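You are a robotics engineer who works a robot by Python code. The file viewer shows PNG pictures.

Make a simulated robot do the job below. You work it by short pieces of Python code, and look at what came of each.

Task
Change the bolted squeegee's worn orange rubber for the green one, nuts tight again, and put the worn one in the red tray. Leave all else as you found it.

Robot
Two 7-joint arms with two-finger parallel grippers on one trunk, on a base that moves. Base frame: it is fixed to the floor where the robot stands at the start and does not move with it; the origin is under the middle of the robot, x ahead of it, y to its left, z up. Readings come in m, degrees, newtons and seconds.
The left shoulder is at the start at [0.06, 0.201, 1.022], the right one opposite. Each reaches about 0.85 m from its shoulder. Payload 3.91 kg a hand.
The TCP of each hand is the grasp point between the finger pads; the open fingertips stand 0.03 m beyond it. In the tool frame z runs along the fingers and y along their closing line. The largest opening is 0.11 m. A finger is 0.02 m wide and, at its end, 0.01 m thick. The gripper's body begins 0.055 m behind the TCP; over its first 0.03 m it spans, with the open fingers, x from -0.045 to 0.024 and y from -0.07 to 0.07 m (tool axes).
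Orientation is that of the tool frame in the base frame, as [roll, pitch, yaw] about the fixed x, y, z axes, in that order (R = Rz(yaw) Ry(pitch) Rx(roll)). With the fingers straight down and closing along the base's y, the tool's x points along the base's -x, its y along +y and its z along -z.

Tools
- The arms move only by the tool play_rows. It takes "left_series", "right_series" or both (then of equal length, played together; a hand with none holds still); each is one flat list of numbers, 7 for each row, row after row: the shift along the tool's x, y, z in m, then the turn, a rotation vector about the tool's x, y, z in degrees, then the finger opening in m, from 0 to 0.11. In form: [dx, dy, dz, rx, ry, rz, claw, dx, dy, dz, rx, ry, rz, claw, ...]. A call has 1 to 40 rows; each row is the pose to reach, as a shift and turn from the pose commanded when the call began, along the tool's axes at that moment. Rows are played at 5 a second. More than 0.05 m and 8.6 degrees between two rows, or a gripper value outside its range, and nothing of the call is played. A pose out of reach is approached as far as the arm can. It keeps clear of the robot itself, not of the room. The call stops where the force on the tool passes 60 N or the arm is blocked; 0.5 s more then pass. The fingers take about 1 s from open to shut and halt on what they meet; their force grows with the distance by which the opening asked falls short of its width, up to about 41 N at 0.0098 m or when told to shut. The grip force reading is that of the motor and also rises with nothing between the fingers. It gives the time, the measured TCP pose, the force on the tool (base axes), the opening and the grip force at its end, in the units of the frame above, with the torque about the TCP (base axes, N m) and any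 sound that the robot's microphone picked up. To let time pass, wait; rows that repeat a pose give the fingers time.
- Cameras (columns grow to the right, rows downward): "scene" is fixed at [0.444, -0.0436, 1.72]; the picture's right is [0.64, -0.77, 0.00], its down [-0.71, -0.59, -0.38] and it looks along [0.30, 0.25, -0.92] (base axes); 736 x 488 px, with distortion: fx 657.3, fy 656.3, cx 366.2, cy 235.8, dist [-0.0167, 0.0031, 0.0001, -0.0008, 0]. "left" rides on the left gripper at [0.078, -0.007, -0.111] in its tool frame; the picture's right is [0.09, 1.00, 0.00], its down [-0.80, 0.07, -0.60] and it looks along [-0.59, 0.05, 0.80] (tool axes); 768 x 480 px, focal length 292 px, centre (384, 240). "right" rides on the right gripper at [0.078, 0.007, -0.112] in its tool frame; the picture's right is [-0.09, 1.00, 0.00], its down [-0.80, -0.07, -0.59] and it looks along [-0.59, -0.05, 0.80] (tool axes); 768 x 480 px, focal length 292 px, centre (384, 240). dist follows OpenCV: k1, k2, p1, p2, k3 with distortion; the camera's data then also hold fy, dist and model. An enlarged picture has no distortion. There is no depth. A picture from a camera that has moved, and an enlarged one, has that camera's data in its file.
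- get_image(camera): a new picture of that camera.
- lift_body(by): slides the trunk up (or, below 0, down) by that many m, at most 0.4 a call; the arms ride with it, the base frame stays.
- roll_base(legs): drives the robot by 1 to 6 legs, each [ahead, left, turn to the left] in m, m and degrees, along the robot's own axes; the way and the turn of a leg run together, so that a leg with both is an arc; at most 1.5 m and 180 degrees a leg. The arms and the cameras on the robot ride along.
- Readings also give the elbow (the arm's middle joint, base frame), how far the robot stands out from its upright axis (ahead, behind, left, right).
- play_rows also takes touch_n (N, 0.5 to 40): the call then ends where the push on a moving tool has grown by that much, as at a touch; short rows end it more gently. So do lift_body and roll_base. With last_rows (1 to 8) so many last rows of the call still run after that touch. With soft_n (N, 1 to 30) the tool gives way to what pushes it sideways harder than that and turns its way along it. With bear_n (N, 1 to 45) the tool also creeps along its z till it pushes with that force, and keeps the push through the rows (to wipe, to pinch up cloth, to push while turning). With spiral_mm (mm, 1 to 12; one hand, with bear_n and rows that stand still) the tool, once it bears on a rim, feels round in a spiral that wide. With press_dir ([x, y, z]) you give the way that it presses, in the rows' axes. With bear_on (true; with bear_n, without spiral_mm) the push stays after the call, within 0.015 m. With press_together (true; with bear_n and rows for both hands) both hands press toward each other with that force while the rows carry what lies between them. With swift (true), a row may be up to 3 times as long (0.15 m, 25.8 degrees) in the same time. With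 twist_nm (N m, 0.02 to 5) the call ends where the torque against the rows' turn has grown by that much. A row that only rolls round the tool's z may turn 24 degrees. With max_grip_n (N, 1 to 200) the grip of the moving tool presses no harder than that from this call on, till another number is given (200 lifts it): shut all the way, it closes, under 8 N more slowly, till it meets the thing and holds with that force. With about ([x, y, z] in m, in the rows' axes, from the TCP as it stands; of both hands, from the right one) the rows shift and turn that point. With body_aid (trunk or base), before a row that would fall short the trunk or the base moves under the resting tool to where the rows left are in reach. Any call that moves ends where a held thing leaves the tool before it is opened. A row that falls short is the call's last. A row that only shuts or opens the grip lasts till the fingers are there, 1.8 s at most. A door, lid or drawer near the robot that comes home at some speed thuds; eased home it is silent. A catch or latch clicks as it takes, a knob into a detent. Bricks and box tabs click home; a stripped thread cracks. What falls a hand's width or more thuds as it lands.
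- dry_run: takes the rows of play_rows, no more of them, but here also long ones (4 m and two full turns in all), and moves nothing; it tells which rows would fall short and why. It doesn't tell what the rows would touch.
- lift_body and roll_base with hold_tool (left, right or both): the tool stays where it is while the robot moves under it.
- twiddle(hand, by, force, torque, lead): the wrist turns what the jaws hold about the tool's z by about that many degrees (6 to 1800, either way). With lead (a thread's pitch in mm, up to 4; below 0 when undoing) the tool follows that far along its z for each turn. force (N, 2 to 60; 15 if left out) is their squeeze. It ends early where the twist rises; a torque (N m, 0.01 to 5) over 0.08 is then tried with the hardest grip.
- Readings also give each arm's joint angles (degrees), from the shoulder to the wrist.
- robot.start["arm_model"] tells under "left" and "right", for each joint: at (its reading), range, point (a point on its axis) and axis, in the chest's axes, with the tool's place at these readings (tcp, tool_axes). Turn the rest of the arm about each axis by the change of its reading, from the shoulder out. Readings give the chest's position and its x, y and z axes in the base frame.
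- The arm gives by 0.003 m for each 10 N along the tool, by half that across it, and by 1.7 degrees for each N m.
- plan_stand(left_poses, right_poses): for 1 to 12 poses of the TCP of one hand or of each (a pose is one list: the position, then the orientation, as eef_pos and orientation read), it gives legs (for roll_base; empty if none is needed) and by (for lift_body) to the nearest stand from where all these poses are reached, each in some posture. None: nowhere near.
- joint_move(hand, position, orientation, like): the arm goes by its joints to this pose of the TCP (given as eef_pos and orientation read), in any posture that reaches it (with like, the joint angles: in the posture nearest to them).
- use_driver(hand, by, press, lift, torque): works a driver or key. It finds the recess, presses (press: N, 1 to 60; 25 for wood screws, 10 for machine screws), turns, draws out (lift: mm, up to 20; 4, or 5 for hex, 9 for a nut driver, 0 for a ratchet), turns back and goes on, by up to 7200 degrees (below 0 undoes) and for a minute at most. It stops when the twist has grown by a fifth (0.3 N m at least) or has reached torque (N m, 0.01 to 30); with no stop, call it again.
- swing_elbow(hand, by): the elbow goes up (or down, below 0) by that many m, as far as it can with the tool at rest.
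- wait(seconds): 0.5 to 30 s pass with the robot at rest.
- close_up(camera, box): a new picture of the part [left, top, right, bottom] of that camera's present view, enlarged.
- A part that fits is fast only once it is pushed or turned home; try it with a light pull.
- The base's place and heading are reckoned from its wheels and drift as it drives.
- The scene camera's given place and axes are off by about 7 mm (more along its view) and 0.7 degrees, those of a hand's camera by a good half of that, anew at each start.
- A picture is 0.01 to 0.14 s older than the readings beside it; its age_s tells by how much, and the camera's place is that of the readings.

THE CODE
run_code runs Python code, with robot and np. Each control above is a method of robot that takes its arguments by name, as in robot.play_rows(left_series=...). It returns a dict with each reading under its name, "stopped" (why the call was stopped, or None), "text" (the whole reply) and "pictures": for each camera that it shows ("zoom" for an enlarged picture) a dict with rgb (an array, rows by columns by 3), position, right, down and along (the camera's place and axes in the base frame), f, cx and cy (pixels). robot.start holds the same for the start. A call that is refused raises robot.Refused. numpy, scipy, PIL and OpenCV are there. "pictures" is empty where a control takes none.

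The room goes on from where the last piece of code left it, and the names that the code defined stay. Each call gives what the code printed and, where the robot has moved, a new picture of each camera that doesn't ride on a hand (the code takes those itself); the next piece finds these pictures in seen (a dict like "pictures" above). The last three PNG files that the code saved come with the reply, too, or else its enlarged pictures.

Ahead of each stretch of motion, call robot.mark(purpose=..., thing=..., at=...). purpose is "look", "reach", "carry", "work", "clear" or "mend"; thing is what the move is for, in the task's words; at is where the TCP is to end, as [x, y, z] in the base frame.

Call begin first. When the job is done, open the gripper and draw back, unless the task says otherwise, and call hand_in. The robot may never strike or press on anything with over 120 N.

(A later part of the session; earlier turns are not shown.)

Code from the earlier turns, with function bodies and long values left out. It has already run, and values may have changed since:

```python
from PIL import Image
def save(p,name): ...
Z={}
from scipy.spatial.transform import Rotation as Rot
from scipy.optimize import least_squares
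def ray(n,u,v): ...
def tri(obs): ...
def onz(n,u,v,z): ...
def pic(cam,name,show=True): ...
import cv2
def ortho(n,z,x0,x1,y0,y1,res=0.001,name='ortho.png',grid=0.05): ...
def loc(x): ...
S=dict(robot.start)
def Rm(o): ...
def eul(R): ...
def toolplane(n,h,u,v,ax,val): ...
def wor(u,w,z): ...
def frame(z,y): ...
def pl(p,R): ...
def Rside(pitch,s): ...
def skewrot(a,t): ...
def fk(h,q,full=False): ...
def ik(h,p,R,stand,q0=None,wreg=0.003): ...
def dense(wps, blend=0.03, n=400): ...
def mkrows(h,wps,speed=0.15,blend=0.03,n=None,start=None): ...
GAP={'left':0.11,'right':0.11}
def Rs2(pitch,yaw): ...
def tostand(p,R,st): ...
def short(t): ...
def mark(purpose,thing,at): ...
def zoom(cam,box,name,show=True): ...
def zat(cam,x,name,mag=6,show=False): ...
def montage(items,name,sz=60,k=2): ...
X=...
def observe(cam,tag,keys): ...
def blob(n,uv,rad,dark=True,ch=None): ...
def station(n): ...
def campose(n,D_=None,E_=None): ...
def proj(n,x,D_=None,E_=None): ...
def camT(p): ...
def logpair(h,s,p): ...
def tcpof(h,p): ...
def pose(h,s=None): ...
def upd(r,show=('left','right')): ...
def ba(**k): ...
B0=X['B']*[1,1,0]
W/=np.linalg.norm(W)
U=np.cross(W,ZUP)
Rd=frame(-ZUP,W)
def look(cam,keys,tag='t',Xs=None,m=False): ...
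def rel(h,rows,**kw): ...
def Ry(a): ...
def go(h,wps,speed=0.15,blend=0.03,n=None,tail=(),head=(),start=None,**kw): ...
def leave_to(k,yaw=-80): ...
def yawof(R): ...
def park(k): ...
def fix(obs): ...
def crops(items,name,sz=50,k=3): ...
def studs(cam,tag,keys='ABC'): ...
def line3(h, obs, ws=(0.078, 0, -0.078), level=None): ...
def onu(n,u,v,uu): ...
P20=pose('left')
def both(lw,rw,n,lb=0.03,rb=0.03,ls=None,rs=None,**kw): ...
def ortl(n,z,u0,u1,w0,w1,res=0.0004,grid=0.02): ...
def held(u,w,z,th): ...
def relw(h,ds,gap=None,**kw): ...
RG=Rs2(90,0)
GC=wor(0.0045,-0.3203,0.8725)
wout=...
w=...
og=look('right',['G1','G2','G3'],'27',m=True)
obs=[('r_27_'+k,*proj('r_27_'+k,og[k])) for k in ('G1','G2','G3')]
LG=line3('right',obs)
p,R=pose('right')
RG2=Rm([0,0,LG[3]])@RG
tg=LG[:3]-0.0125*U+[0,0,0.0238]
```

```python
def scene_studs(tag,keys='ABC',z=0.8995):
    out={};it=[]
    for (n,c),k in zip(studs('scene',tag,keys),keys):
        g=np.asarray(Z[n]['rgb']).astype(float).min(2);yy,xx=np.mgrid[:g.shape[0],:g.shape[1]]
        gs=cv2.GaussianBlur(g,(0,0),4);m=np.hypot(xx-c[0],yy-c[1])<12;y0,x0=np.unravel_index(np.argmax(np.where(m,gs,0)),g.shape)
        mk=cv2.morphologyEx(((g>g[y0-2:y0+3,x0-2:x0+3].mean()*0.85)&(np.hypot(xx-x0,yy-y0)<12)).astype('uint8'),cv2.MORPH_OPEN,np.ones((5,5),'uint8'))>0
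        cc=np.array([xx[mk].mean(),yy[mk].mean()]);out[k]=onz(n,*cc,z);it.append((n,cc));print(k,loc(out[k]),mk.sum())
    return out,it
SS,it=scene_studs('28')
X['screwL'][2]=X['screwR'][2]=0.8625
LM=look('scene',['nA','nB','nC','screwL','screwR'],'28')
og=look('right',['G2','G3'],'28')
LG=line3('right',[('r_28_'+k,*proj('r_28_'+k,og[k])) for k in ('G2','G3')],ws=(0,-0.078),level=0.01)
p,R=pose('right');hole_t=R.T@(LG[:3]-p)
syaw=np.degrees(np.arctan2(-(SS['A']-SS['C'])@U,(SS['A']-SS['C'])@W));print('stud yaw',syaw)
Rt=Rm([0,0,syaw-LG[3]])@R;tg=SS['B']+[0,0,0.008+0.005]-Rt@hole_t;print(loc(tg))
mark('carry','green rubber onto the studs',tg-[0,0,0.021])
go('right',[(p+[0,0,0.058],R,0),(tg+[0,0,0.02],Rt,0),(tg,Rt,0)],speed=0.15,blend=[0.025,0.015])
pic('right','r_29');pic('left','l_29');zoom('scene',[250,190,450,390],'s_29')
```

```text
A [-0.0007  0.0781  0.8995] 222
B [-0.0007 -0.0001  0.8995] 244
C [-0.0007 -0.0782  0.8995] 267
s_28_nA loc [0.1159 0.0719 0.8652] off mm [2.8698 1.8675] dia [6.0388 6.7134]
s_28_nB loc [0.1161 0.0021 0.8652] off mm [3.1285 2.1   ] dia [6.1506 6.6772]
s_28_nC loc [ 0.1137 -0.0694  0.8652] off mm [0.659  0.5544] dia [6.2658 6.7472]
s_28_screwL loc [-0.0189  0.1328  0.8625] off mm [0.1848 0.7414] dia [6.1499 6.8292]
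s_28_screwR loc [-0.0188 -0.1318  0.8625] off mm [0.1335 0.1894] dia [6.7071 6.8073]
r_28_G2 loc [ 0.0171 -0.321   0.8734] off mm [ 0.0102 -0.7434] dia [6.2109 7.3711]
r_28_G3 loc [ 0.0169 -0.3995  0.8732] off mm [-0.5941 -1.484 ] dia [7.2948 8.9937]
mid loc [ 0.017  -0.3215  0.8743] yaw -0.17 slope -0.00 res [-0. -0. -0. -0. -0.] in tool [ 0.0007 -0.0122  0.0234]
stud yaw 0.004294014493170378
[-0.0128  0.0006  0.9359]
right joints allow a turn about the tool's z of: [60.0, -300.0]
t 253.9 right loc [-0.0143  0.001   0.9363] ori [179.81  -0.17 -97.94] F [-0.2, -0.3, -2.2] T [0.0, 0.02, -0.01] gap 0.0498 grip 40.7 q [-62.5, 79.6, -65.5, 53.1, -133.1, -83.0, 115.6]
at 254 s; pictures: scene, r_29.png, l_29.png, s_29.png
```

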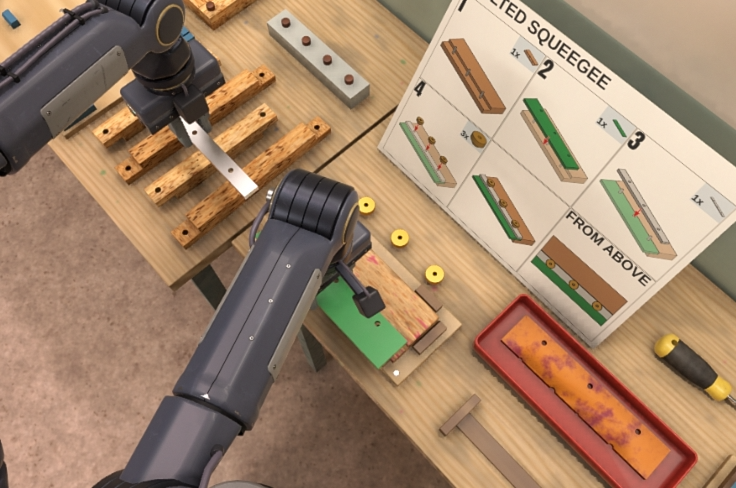

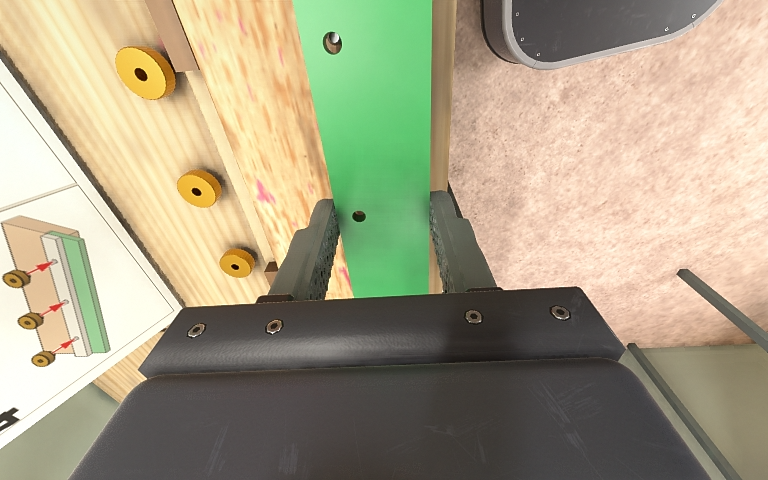

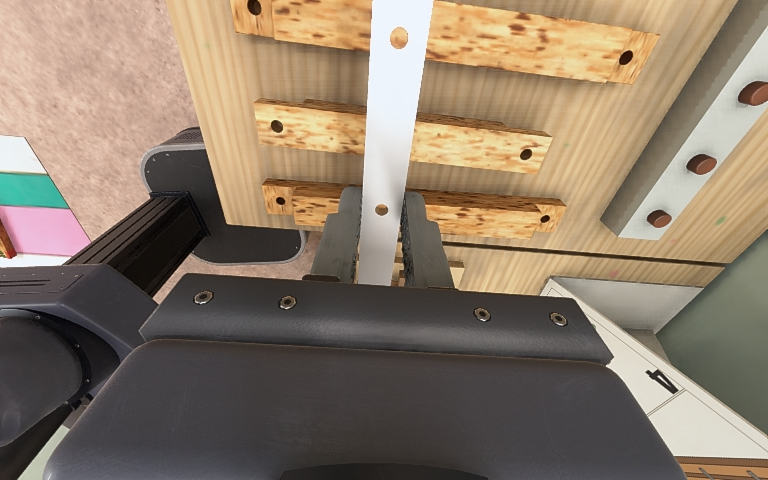

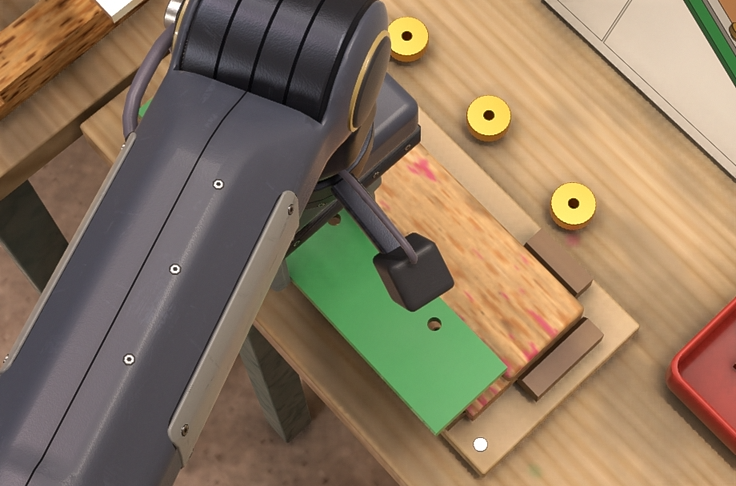

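```python
def pnp(h,obs,tilt_sd=0.12):
    # obs: (picture,u,v,point). Finds the rigid correction of the reported world about the TCP; returns true TCP pose and a map reported->true
    p,R=tcpof(h,Z[obs[0][0]])
    def inv(x,Xw): return p+Rot.from_rotvec(np.radians(x[3:])).inv().apply(Xw-p-x[:3])
    def f(x): return np.concatenate([proj(n,inv(x,Xw))-[u,v] for n,u,v,Xw in obs]+[x[3:5]/tilt_sd,[x[5]/0.5],x[:3]/0.003])
    s=least_squares(f,np.zeros(6),x_scale=[.001]*3+[.3]*3);x=s.x;Q=Rot.from_rotvec(np.radians(x[3:])).as_matrix()
    print('pnp shift mm',np.array([x[:3]@U,x[:3]@W,x[2]])*1000,'rot',x[3:],'res',np.round(s.fun[:2*len(obs)],1))
    return p+x[:3],Q@R,(lambda Y:p+x[:3]+Q@(Y-p))
def lmobs(h,keys,tag,m=True):
    o=look(h,keys,tag,Xs=LM,m=m);return [('%s_%s_%s'%(h[0],tag,k),*proj('%s_%s_%s'%(h[0],tag,k),o[k]),LM[k]) for k in keys]
def green_state(tag):
    ob=lmobs('right',['nA','nB','nC'],tag);pt,Rtrue,T=pnp('right',ob)
    p,R=pose('right');H={'h2':p+R@hole_t,'h3':p+R@(hole_t+[0.078,0,0])}
    oh=look('right',['h2','h3'],tag,Xs=H)
    L=line3('right',[('r_%s_%s'%(tag,k),*proj('r_%s_%s'%(tag,k),oh[k])) for k in ('h2','h3')],ws=(0,-0.078),level=0.01)
    d=Rm([0,0,L[3]])@W
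    for k,w in zip('ABC',(0.078,0,-0.078)): print('hole-stud',k,(loc(T(L[:3]+w*d))-loc(SS[k]))*1000)
    return pt,Rtrue,T,L
pt,Rtrue,T,L=green_state('29')
zoom('right',[268,0,396,80],'r_29h');zt=T(L[:3])[2]
zat('scene',wor(-0.015,-0.07,zt),'s_29h',show=True)
```

```text
r_29_nA loc [0.1148 0.0698 0.8652] off mm [-1.0533 -2.0505] dia [4.5244 7.1006]
r_29_nB loc [0.1148 0.0002 0.8652] off mm [-1.3407 -1.8624] dia [5.0683 7.6346]
r_29_nC loc [ 0.1121 -0.071   0.8652] off mm [-1.5615 -1.5853] dia [5.4978 8.8228]
pnp shift mm [0.8378 1.1289 0.6216] rot [-0.0103 -0.0027  0.1957] res [ 0.1 -0.1 -0.1  0.2  0.  -0. ]
r_29_h2 loc [-0.0022  0.0002  0.9129] off mm [ 0.0628 -0.0346] dia [6.1621 7.3274]
r_29_h3 loc [-0.0024 -0.0778  0.9131] off mm [-0.2214 -0.0386] dia [7.1183 8.7852]
mid loc [-0.0022  0.0002  0.9129] yaw -0.17 slope -0.00 res [-0. -0. -0. -0. -0.] in tool [ 0.0007 -0.0122  0.0234]
hole-stud A [-0.6706  1.295  13.9858]
hole-stud B [-0.5851  1.4832 13.9992]
hole-stud C [-0.6179  1.6281 14.0125]
at 254 s; pictures: m.png, r_29h.png, s_29h.png
```

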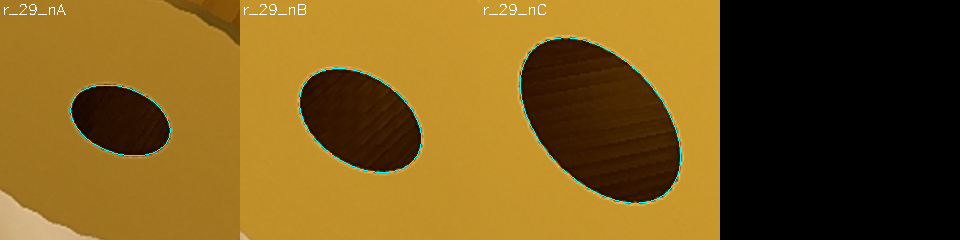

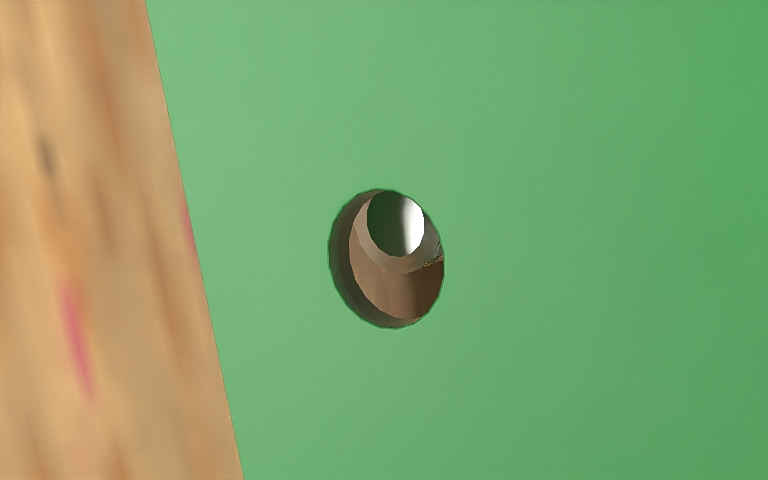

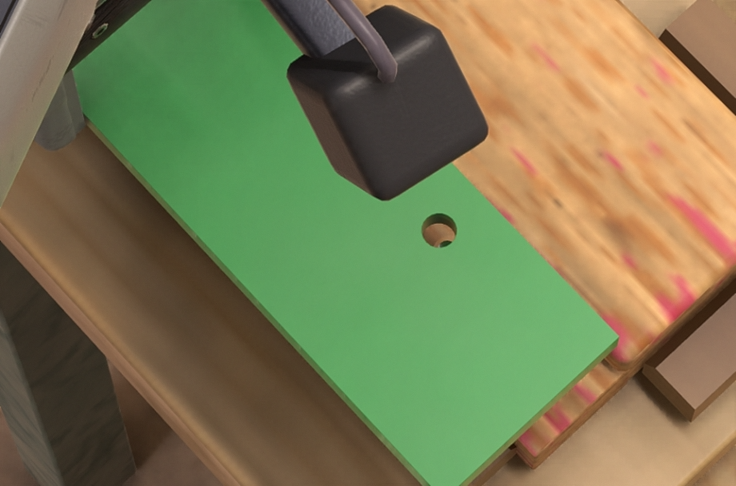

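```python
zh=L[2]
print('through hole: hole-stud',(loc(onz('r_29h',386.5,258,zh))-loc(onz('r_29h',395.5,223,zh-0.014)))*1000)
print('scene: hole-stud',(loc(onz('s_29h',439,230.5,zt))-loc(SS['C']))*1000)
print(loc(onz('s_29h',618,340,zt)),loc(onz('s_29h',455,163,zt)),loc(onz('s_29h',87,116,zt)),loc(onz('s_29h',430,485,zt)))
```

```text
through hole: hole-stud [-1.1203  1.5474 14.    ]
scene: hole-stud [-1.1519  1.3898 13.9992]
[ 0.0095 -0.1191  0.9135] [ 0.0107 -0.0684  0.9135] [-0.0396 -0.0078  0.9135] [-0.0398 -0.1147  0.9135]
at 254 s; pictures: none, as the robot has not moved
```

```python
cor=0.0011*U-0.0015*W
r=relw('right',[cor*k+[0,0,-d] for k,d in ((0.7,0.001),(1,0.003),(1,0.0055),(1,0.008),(1,0.011),(1,0.015),(1,0.019),(1,0.0222))],touch_n=6)
zoom('right',[268,0,396,80],'r_30h');pic('right','r_30');zat('scene',wor(-0.015,-0.07,0.89),'s_30h',show=True)
```

```text
right joints allow a turn about the tool's z of: [60.0, -300.0]
t 256.0 right loc [-0.0122 -0.0007  0.9143] ori [179.86  -0.17 -97.88] F [0.2, -0.2, -1.2] T [0.0, -0.01, 0.02] gap 0.0498 grip 40.9 q [-62.1, 81.1, -64.9, 54.4, -132.3, -80.5, 114.7]
at 256 s; pictures: scene, r_30h.png, r_30.png, s_30h.png
```

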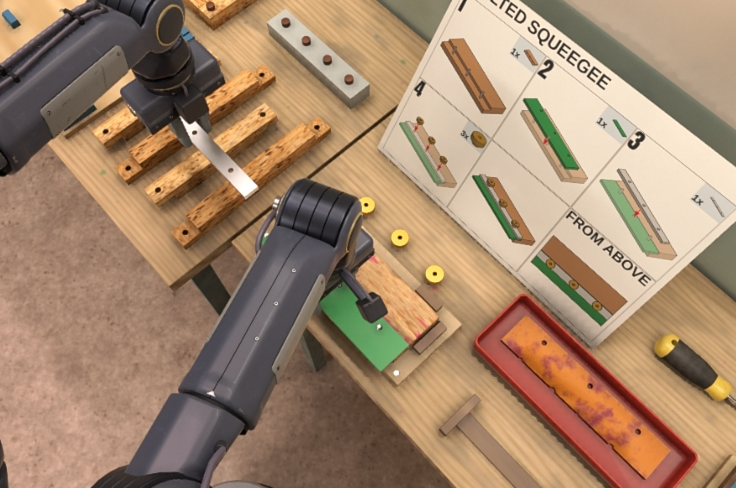

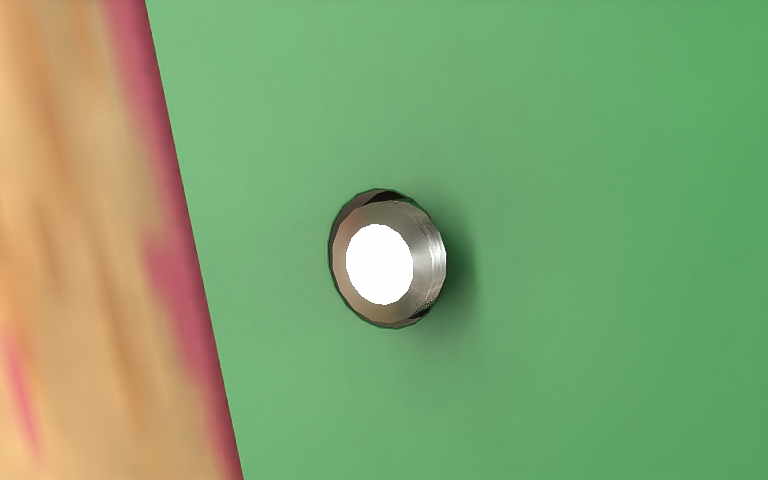

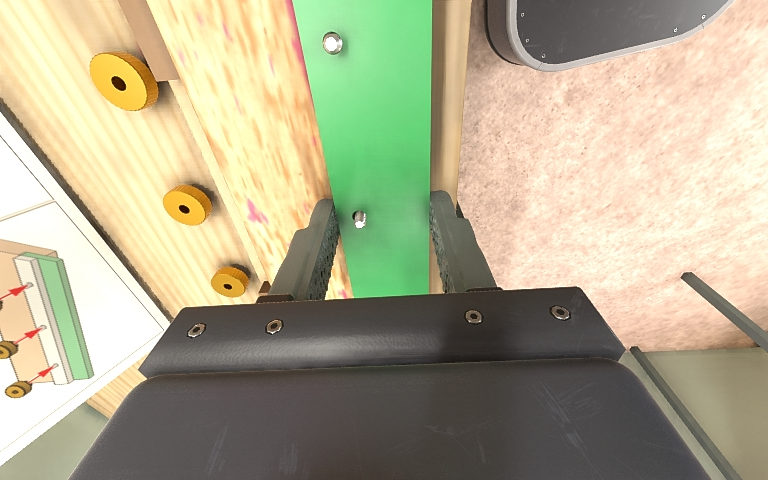

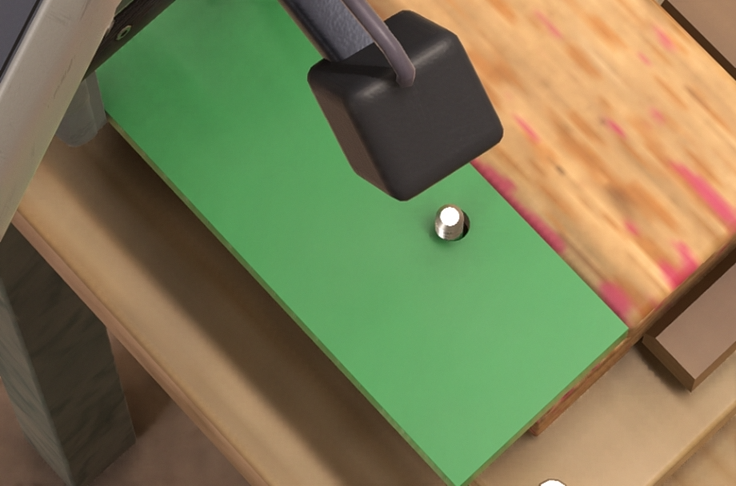

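```python
p,R=pose('right')
mark('clear','green rubber',p)
rel('right',[[0,0.0004,0.0005,0,0,0,0],[0,0.0004,0.0005,0,0,0,0.062]])
pic('right','r_31');zat('scene',wor(-0.015,-0.07,0.89),'s_31h',show=True)
RR=Rm([0,0,-25])@Rot.from_rotvec(U*np.radians(40)).as_matrix()@RG;print(RR[:,2])
p,R=pose('right')
rw=[(p+[0,0,0.04],R,0.066),(wor(-0.12,-0.26,0.955),RR,0.09)]
pl_,Rl=pose('left');tl=P20[0]+0.0012*U+0.002*W
lw=[(pl_+[0,0,0.0],Rl,0),(tl+[0,0,0.035],P20[1],0),(tl,P20[1],0)]
print(robot.dry_run(left_series=mkrows('left',lw,n=18),right_series=mkrows('right',rw,n=18))['text'])
```

```text
right joints allow a turn about the tool's z of: [60.0, -300.0]
t 256.9 right loc [-0.0116 -0.0011  0.9141] ori [179.93  -0.07 -97.92] F [-0.9, 0.7, 1.0] T [0.0, -0.02, 0.03] gap 0.0615 grip 0.2 q [-62.3, 81.1, -64.9, 54.7, -132.3, -80.3, 114.6]
[ 0.3496  0.5394 -0.766 ]
every row is in reach
at 257 s; pictures: scene, r_31.png, s_31h.png
```

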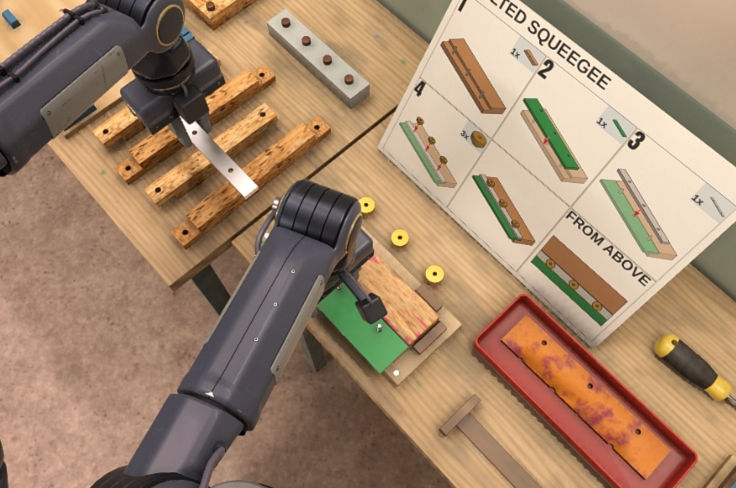

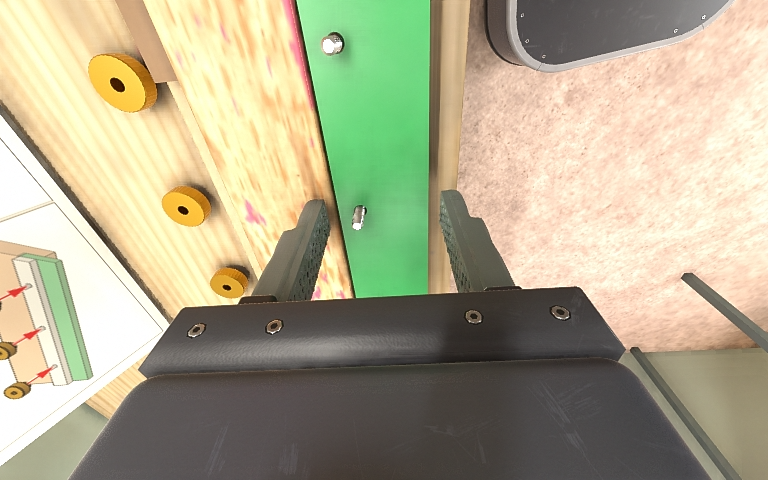

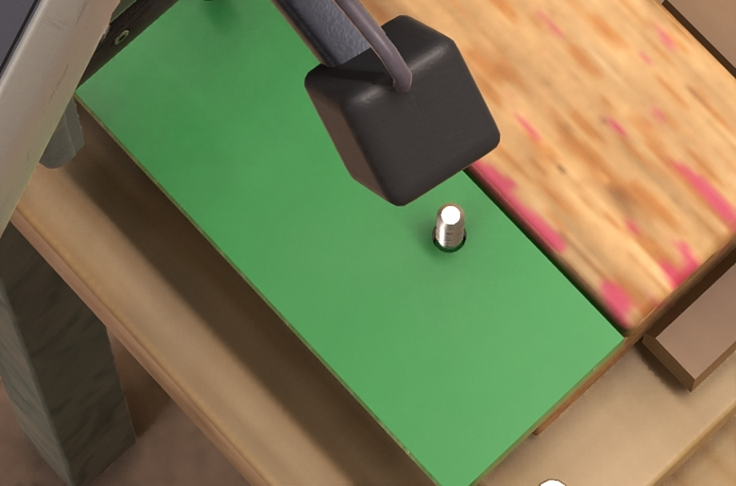

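```python
s31,it=scene_studs('31','C')
lw=[(tl+[0,0,0.03],P20[1],0),(tl,P20[1],0)]
lr=[0.]*7*4+mkrows('left',lw,n=16,blend=0.025);rr=mkrows('right',rw,n=17,blend=0.02);rr+=rr[-7:]*3
t=robot.dry_run(left_series=lr,right_series=rr)['text'];assert 'every row' in t,t
mark('carry','clamp strip back onto the studs',tl-[0,0,0.022])
upd(robot.play_rows(left_series=lr,right_series=rr));GAP.update(left=0.,right=0.09)
pic('right','r_32');zoom('left',[336,0,464,80],'l_32a');zoom('scene',[250,190,450,390],'s_32')
```

```text
C [ 0.0006 -0.0781  0.8995] 258
left joints allow a turn about the tool's z of: [110.0, -300.0] | right joints allow a turn about the tool's z of: [110.0, -250.0]
t 262.0 left loc [ 0.0004 -0.0036  0.9381] ori [-179.87    0.07   82.08] F [0.0, -0.4, -0.8] T [-0.02, 0.01, -0.03] gap 0.0214 grip 41.3 q [-5.7, 39.0, 9.1, 84.2, -27.9, 64.9, -71.1]
t 262.0 right loc [-0.121  -0.2615  0.9539] ori [-179.89   40.15 -122.51] F [-0.3, 0.5, 0.1] T [-0.01, 0.0, -0.02] gap 0.0897 grip 0.0 q [-72.5, 25.0, -76.8, 134.6, -107.2, -40.0, 61.1]
at 262 s; pictures: scene, r_32.png, l_32a.png, s_32.png
```

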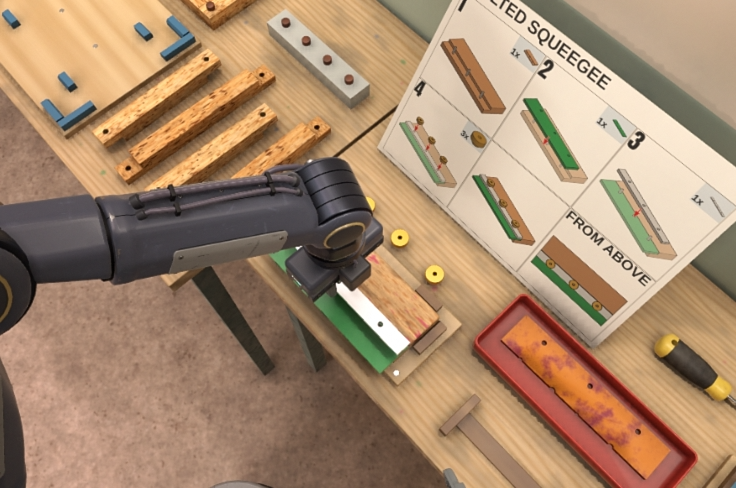

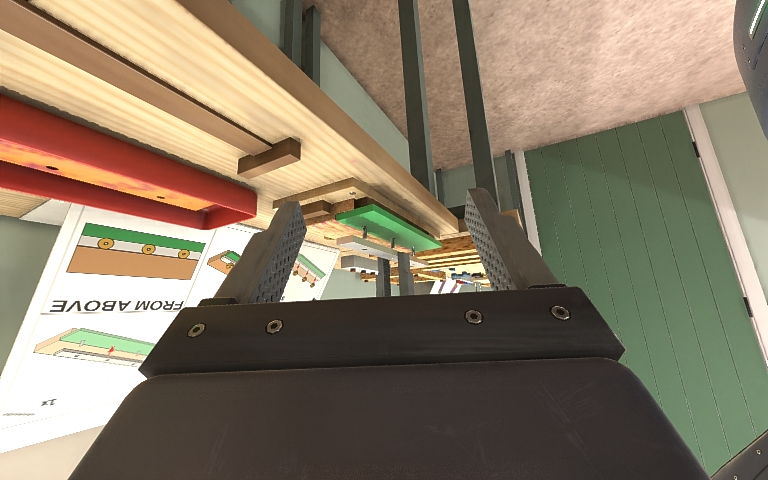

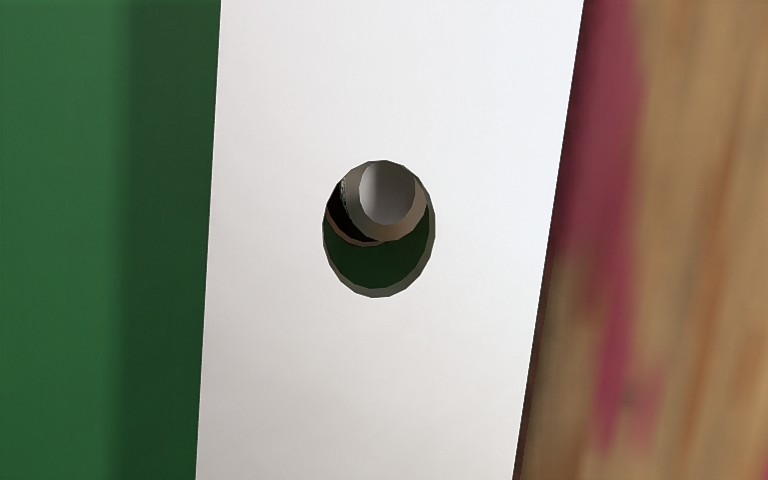

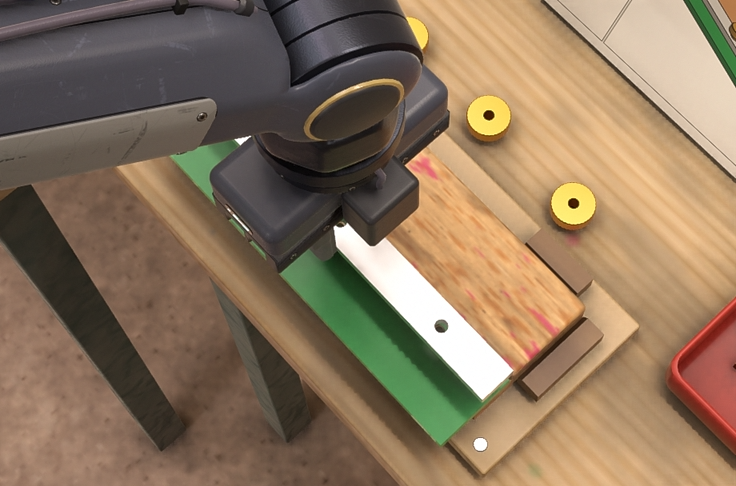

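```python
def flip(n): Image.fromarray(np.asarray(Z[n]['rgb']).astype('uint8')[::-1,::-1]).save(n+'.png')
ob=lmobs('left',['nA','nB','nC'],'32',m=False);pt,Rtrue,T=pnp('left',ob)
zoom('left',[318,165,446,245],'l_32b')
zoom('right',[322,195,450,275],'r_32z');
zat('scene',wor(0,-0.06,0.914),'s_32h',show=True)
print(loc(pt),eul(Rtrue))
```

```text
l_32_nA loc [0.1154 0.0694 0.8652] off mm [-0.4425 -2.4843] dia [5.5718 8.585 ]
l_32_nB loc [ 0.1156 -0.0001  0.8652] off mm [-0.5631 -2.1778] dia [5.192  7.4019]
l_32_nC loc [ 0.113  -0.0713  0.8652] off mm [-0.6286 -1.851 ] dia [4.6343 6.9019]
pnp shift mm [0.012  2.3537 0.8218] rot [ 0.0006 -0.0029  0.0828] res [-0.  -0.   0.1 -0.  -0.1  0. ]
[ 0.0004 -0.0012  0.939 ] [-179.8744    0.0702   82.1643]
at 262 s; pictures: l_32b.png, r_32z.png, s_32h.png
```

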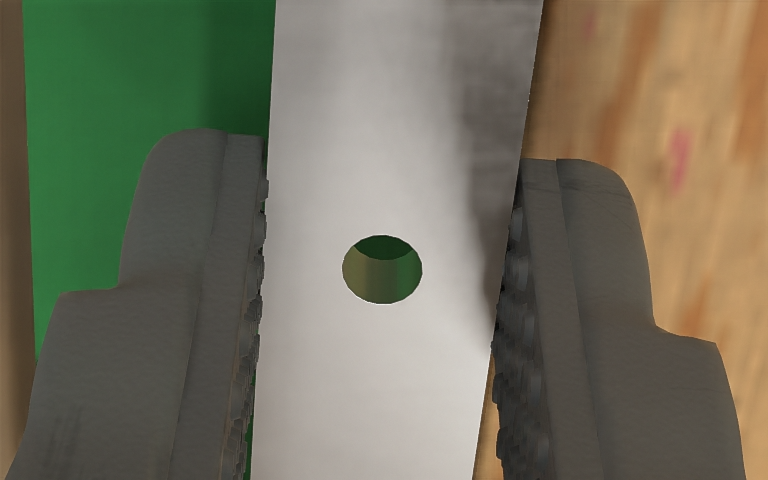

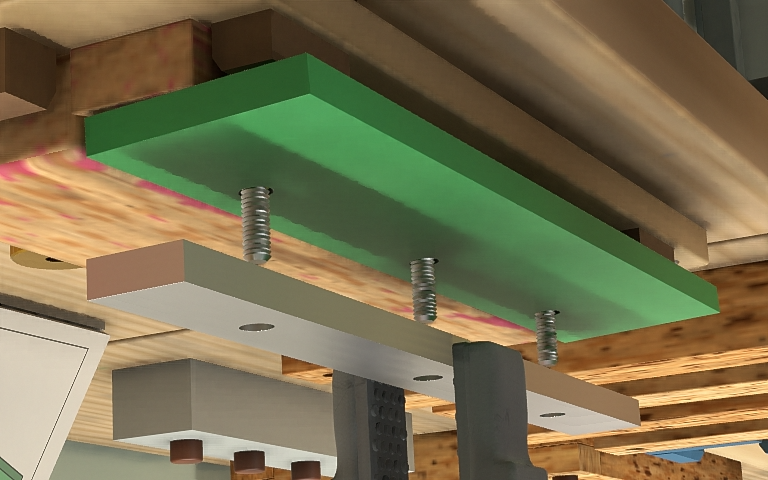

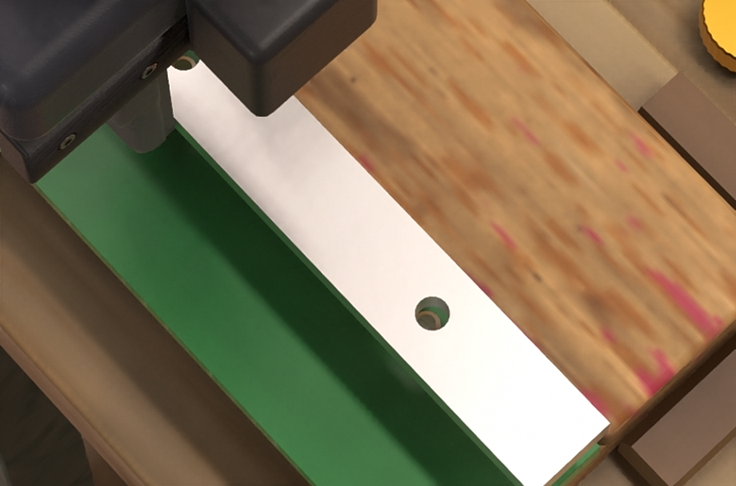

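```python
L=line3('left',[('l_32a',379,228.5),('l_32b',382.5,269.5)],ws=(0.078,0),level=0.01);d=Rm([0,0,L[3]])@W
HH={k:T(L[:3]+w*d) for k,w in zip('ABC',(0.078,0,-0.078))}
for k in HH: print(k,loc(HH[k]))
dz=HH['A'][2]-0.8995
sA=T(onz('l_32a',387,192,L[2]-dz));print('stud A',loc(sA),'hole-stud',(loc(HH['A'])-loc(sA))*1000)
hC=onz('s_32h',432.5,313.5,HH['C'][2]);print('scene C hole-stud',(loc(hC)-loc(s31['C']))*1000)
def onw(n,u,v,ww):
    o,d=ray(n,u,v);return o+d*(ww-(o-B0)@W)/(d@W)
for k,w,s,h in [('C',-0.078,(257.5,263),(256.5,327)),('B',0,(425.5,322),(427.5,378)),('A',0.078,(548.5,366),(552,414.5))]:
    print(k,loc(onw('r_32z',*s,w)),loc(onw('r_32z',*h,w-0.002)))
```

```text
mid loc [-0.     -0.0038  0.9137] yaw -0.02 slope 0.00 res [ 0.  0. -0.  0.  0.] in tool [-0.0003 -0.0003  0.0245]
A [-0.0001  0.0765  0.9145]
B [-0.     -0.0015  0.9145]
C [ 0.0001 -0.0795  0.9145]
stud A [0.0008 0.0782 0.8995] hole-stud [-0.9427 -1.7298 15.0067]
scene C hole-stud [-0.6687 -2.2142 15.004 ]
C [ 0.0012 -0.078   0.8981] [ 0.0007 -0.08    0.9121]
B [ 0.0013 -0.      0.8982] [ 0.0006 -0.002   0.9126]
A [0.0013 0.078  0.8987] [0.0005 0.076  0.9129]
at 262 s; pictures: none, as the robot has not moved
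```

```python
cor=0.0006*U+0.0019*W
r=relw('left',[cor*k+[0,0,-d] for k,d in ((0.7,0.001),(1,0.003),(1,0.0055),(1,0.008),(1,0.011),(1,0.015),(1,0.019),(1,0.022),(1,0.024),(1,0.026))],touch_n=6)
zoom('left',[336,0,464,80],'l_33a');zoom('right',[322,185,450,265],'r_33z');flip('r_33z');zat('scene',wor(0,-0.06,0.89),'s_33h',show=True)
```

```text
STOPPED: stopped in row 10 (left hand): the force on the tool changed by as much as was asked; the commanded pose now lies on the row's line, as far along as the tool got
left joints allow a turn about the tool's z of: [110.0, -300.0] | stopped in row 10 (left hand): the force on the tool changed by as much as was asked; the commanded pose now lies on the row's line, as far along as the tool got
t 264.6 left loc [-0.0006 -0.0015  0.9168] ori [-179.95    0.24   82.14] F [0.6, -0.4, -0.9] T [-0.04, -0.03, 0.01] gap 0.0214 grip 40.9 q [-4.8, 40.5, 8.5, 85.6, -28.7, 61.7, -70.9]
at 265 s; pictures: scene, l_33a.png, r_33z.png, s_33h.png
```

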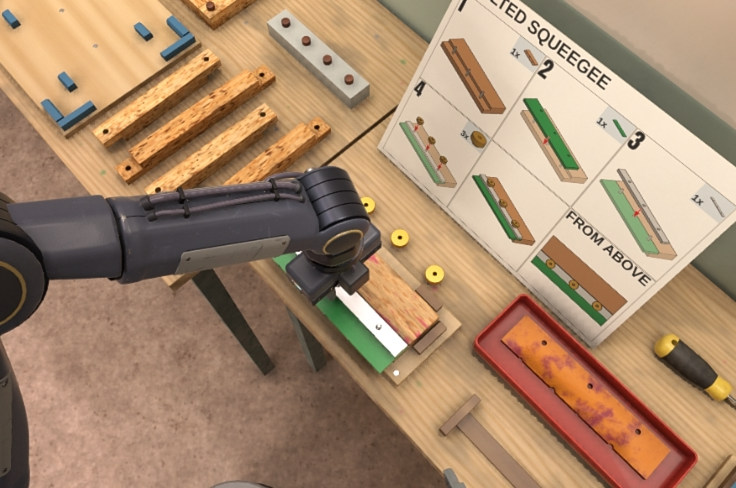

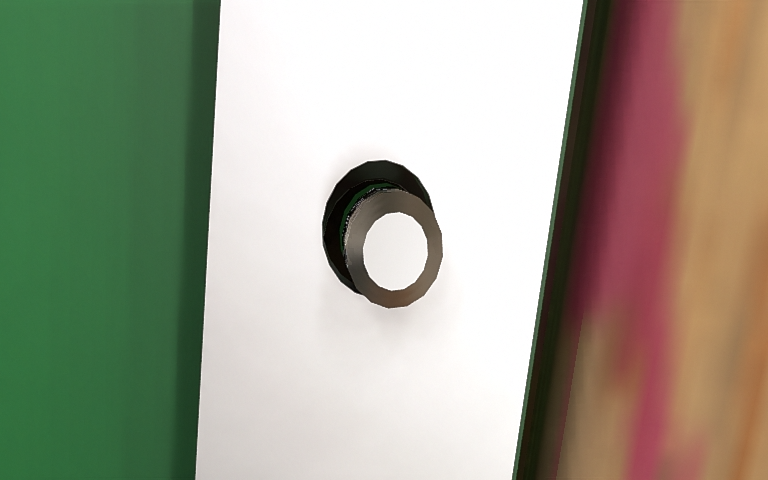

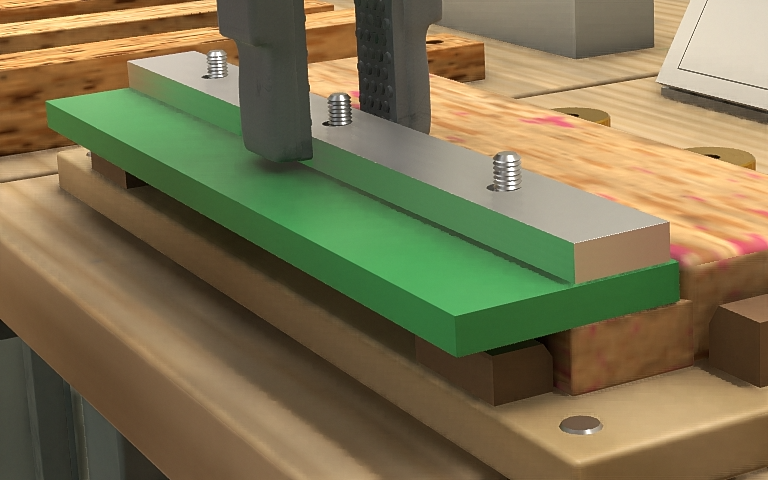

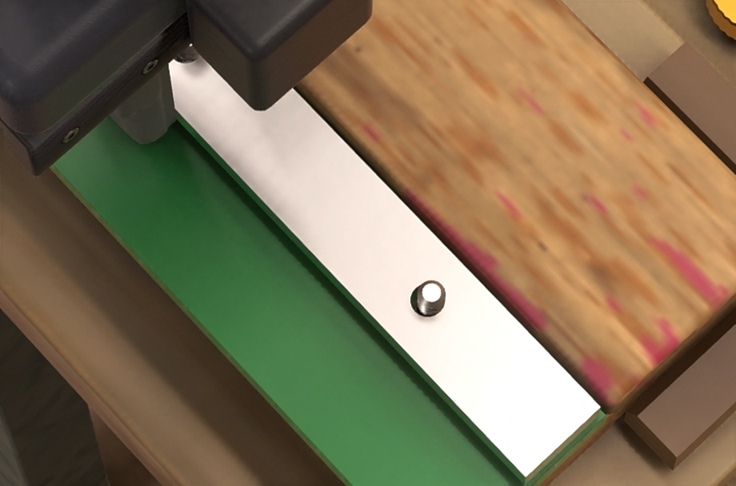

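```python
def to_nut(k,gap0=None):
    p,R=pose('left');y=yawof(R);t=LM['n'+k]+[0,0,0.038];lp=loc(p);lt=loc(t)
    if y>150: y-=360
    if gap0: mark('clear','clamp strip',p);rel('left',[[0,0,0,0,0,0,gap0]])
    GAP['left']=S['left_finger_gap'];g=max(GAP['left'],0.036)
    mark('reach','nut on the bench',t-[0,0,0.02])
    go('left',[(p*[1,1,0]+[0,0,0.955],R,g),(wor(0.055,(lp[1]+lt[1])/2,0.955),Ry(y*0.5),0.038),(t+[0,0,0.03],Ry(y*0.03),0.038),(t,Rd,0.038)],speed=0.18,blend=[0.012,0.04,0.02])
to_nut('B',0.034)
pic('left','l_34');zoom('right',[322,185,450,265],'r_34z');flip('r_34z')
ob=lmobs('left',['nA','nB','nC'],'34');pt,Rtrue,T=pnp('left',ob);print(loc(pt),loc(LM['nB']))
s34,it=scene_studs('34','BC')
```

```text
left_mean force: [0.64, -0.24, -0.51] | right_mean force: [0.24, 0.0, 0.19] | left joints allow a turn about the tool's z of: [110.0, -300.0]
t 265.3 left loc [-0.0013 -0.0012  0.9171] ori [-179.89    0.25   82.11] F [0.1, -1.2, -0.7] T [0.0, 0.04, -0.01] gap 0.0338 grip 0.2 q [-4.7, 40.4, 8.5, 85.7, -28.7, 61.7, -71.0]
left joints allow a turn about the tool's z of: [190.0, -190.0]
t 269.2 left loc [0.1175 0.0035 0.902 ] ori [-179.99   -0.16  172.08] F [0.0, 0.0, -0.7] T [-0.01, -0.02, -0.03] gap 0.0366 grip 0.0 q [-12.5, 61.2, -8.3, 49.0, -13.2, 73.5, 4.5]
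l_34_nA loc [0.1144 0.0701 0.8652] off mm [-1.4527 -1.8158] dia [5.3154 6.9992]
l_34_nB loc [0.1147 0.0008 0.8652] off mm [-1.451  -1.2947] dia [5.8582 6.5123]
l_34_nC loc [ 0.1123 -0.0703  0.8652] off mm [-1.343  -0.8299] dia [5.4242 7.2229]
pnp shift mm [0.8675 1.2714 1.068 ] rot [ 0.0161 -0.0037 -0.0285] res [ 0.1 -0.1 -0.2  0.3  0.1 -0.1]
[0.1184 0.0047 0.9031] [0.1161 0.0021 0.8652]
B [0.0006 0.0003 0.8995] 230
C [ 0.0005 -0.0778  0.8995] 257
at 269 s; pictures: scene, l_34.png, r_34z.png, m.png
```

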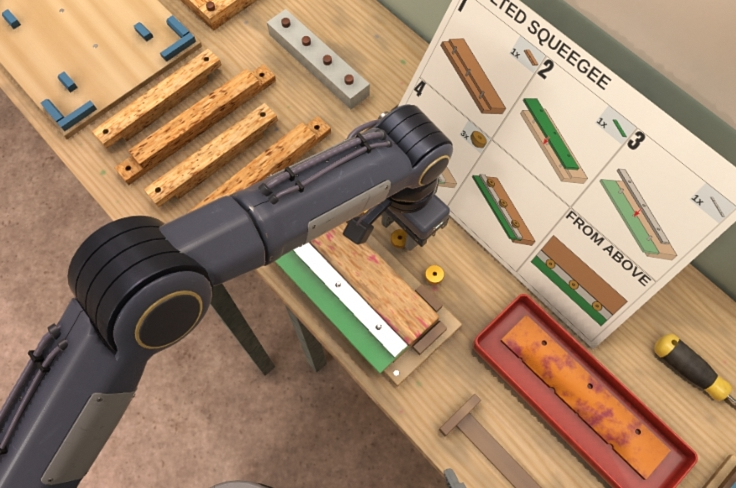

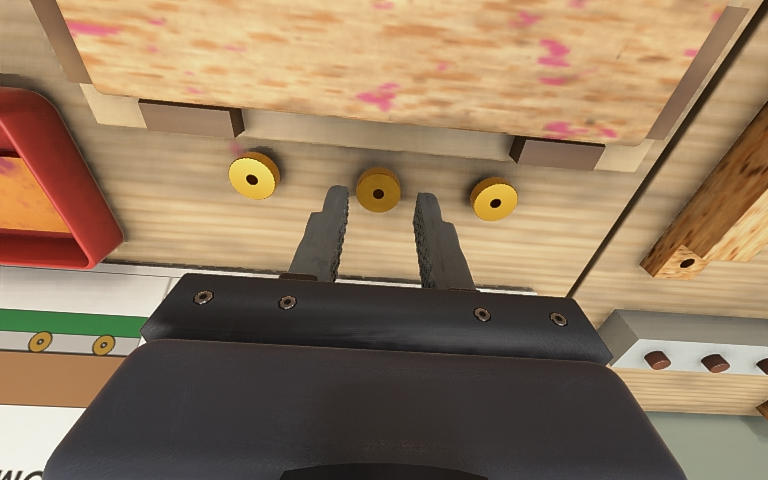

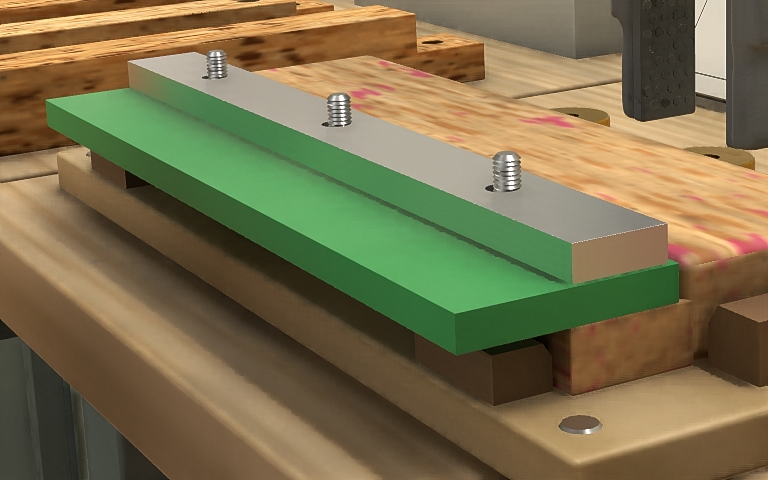

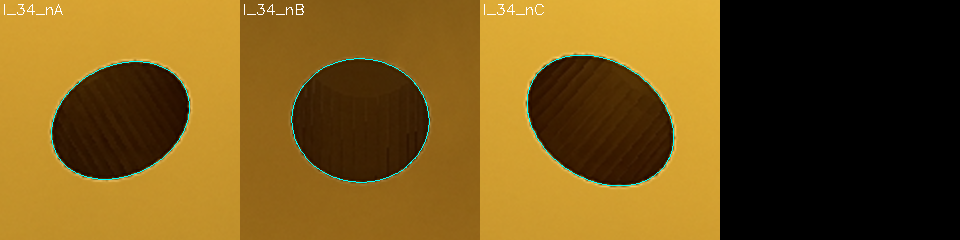

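```python
def pick(k,pt,Rtrue,tag,others):
    t=LM['n'+k]+[0,0,0.018];d=(t-pt)*[1,1,0];t=t-0.18*d+0.0002*U
    mark('reach','nut on the bench',t)
    go('left',[(t+[0,0,0.011],Rd,0.036),(t,Rd,0.033)],speed=0.06,blend=0.005,tail=[0.0],start=(pt,Rtrue,0.036),max_grip_n=25)
    zoom('left',[318,165,446,245],'l_%sz'%tag)
pick('B',pt,Rtrue,'35','AC')
ob=lmobs('left',['nA','nC'],'35',m=False);pt,Rtrue,T=pnp('left',ob);print(loc(pt),eul(Rtrue))
def inhand(n,zt):
    c,e=blob(n,(381,308),48,ch=1);x=toolplane(n,'left',*c,2,zt);print('hole px',c,e[1],'in tool',x);return x
nt=inhand('l_35z',pt[2]-0.8652)
```

```text
left joints allow a turn about the tool's z of: [190.0, -190.0]
t 271.5 left loc [0.1156 0.0005 0.8831] ori [179.94   0.2  172.  ] F [0.2, -0.3, -0.8] T [-0.02, 0.03, -0.03] gap 0.024 grip 22.8 q [-12.3, 61.9, -8.4, 51.4, -13.3, 70.0, 5.0]
l_35_nA loc [0.1148 0.0701 0.8652] off mm [-1.0809 -1.7936] dia [5.0328 7.0663]
l_35_nC loc [ 0.1126 -0.071   0.8652] off mm [-1.1082 -1.5782] dia [5.1928 7.2337]
pnp shift mm [0.9716 1.6753 0.2008] rot [ 0.0019 -0.0008  0.0137] res [0. 0. 0. 0.]
[0.1166 0.0022 0.8833] [179.9375   0.2011 172.017 ]
hole px [382.1672 295.5915] (64.33685302734375, 74.26213073730469) in tool [ 0.0008 -0.0004  0.0181]
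at 272 s; pictures: scene, l_35z.png
```

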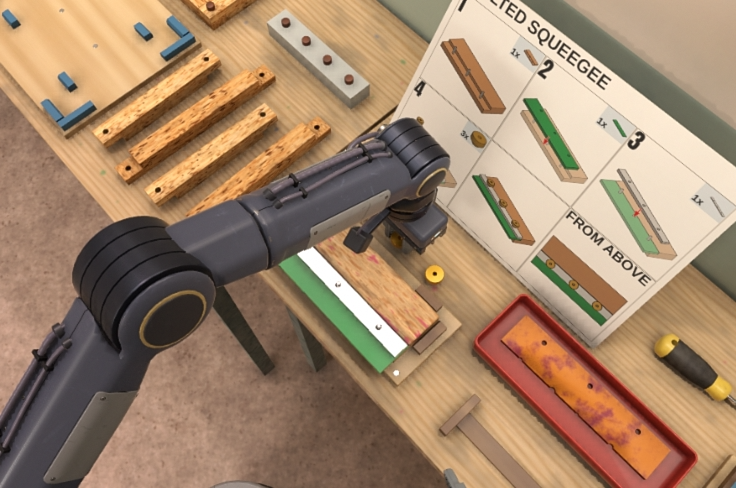

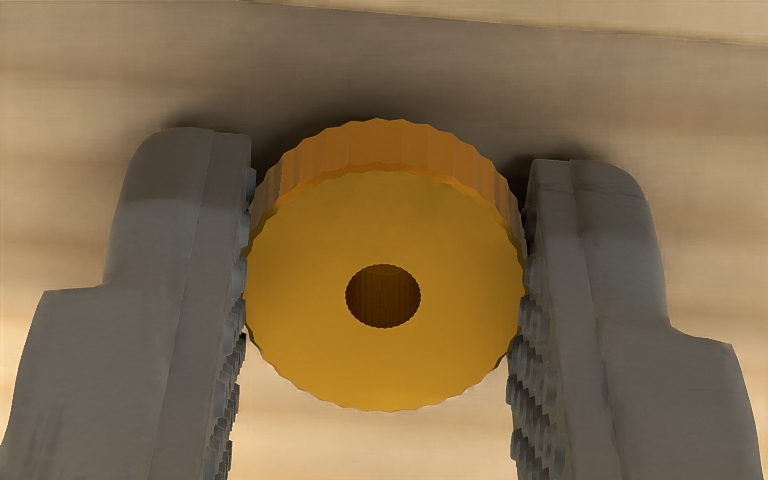

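```python
def to_stud(s,pt,Rtrue,nt,yaw=80):
    Rt=Ry(yaw);t=s+[0,0,0.0045+0.0152]-Rt@nt;lp=loc(pt);lt=loc(t)
    mark('carry','nut onto its stud',t-[0,0,0.007])
    go('left',[(pt+[0,0,0.06],Ry(yaw*0.1),0),(t+[0,0,0.016]+0.01*U,Ry(yaw*0.95),0),(t,Rt,0)],speed=0.17,blend=[0.03,0.012],start=(pt,Rtrue,0.0))
to_stud(s34['B'],pt,Rtrue,nt)
def rview(n): zoom('right',[322,190,450,270],n,False);flip(n)
pic('left','l_36');rview('r_36z')
ob=lmobs('left',['nA','nC'],'36',m=False);pt,Rtrue,T=pnp('left',ob);print(loc(pt),eul(Rtrue))
zoom('left',[318,165,446,245],'l_36z',False);nt=inhand('l_36z',nt[2])
print('nut-stud',(loc(pt+Rtrue@(nt+[0,0,0.0152]))-loc(s34['B']))*1000)
zat('left',s34['C'],'l_36C',show=True)
```

```text
left joints allow a turn about the tool's z of: [280.0, -130.0]
t 275.1 left loc [-0.0021  0.0011  0.9359] ori [ 179.79   -0.12 -107.96] F [0.6, -0.4, 0.2] T [-0.01, 0.0, -0.04] gap 0.024 grip 23.6 q [-28.7, 41.5, -27.3, 84.3, -2.5, 60.4, 80.5]
l_36_nA loc [0.113  0.0698 0.8652] off mm [-2.8642 -2.0665] dia [4.6271 6.9904]
l_36_nC loc [ 0.1107 -0.0703  0.8652] off mm [-2.9502 -0.829 ] dia [5.6132 8.6439]
pnp shift mm [1.8262 0.6499 1.6085] rot [ 0.0005 -0.009   0.0449] res [-0.  0. -0.  0.]
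[-0.0003  0.0018  0.9375] [ 179.7995   -0.1128 -107.9189]
hole px [382.6937 295.3371] (64.55646514892578, 75.3693618774414) in tool [ 0.0008 -0.0003  0.0181]
nut-stud [-0.7885  0.6124  4.7197]
at 275 s; pictures: scene, l_36.png, r_36z.png, l_36C.png
```

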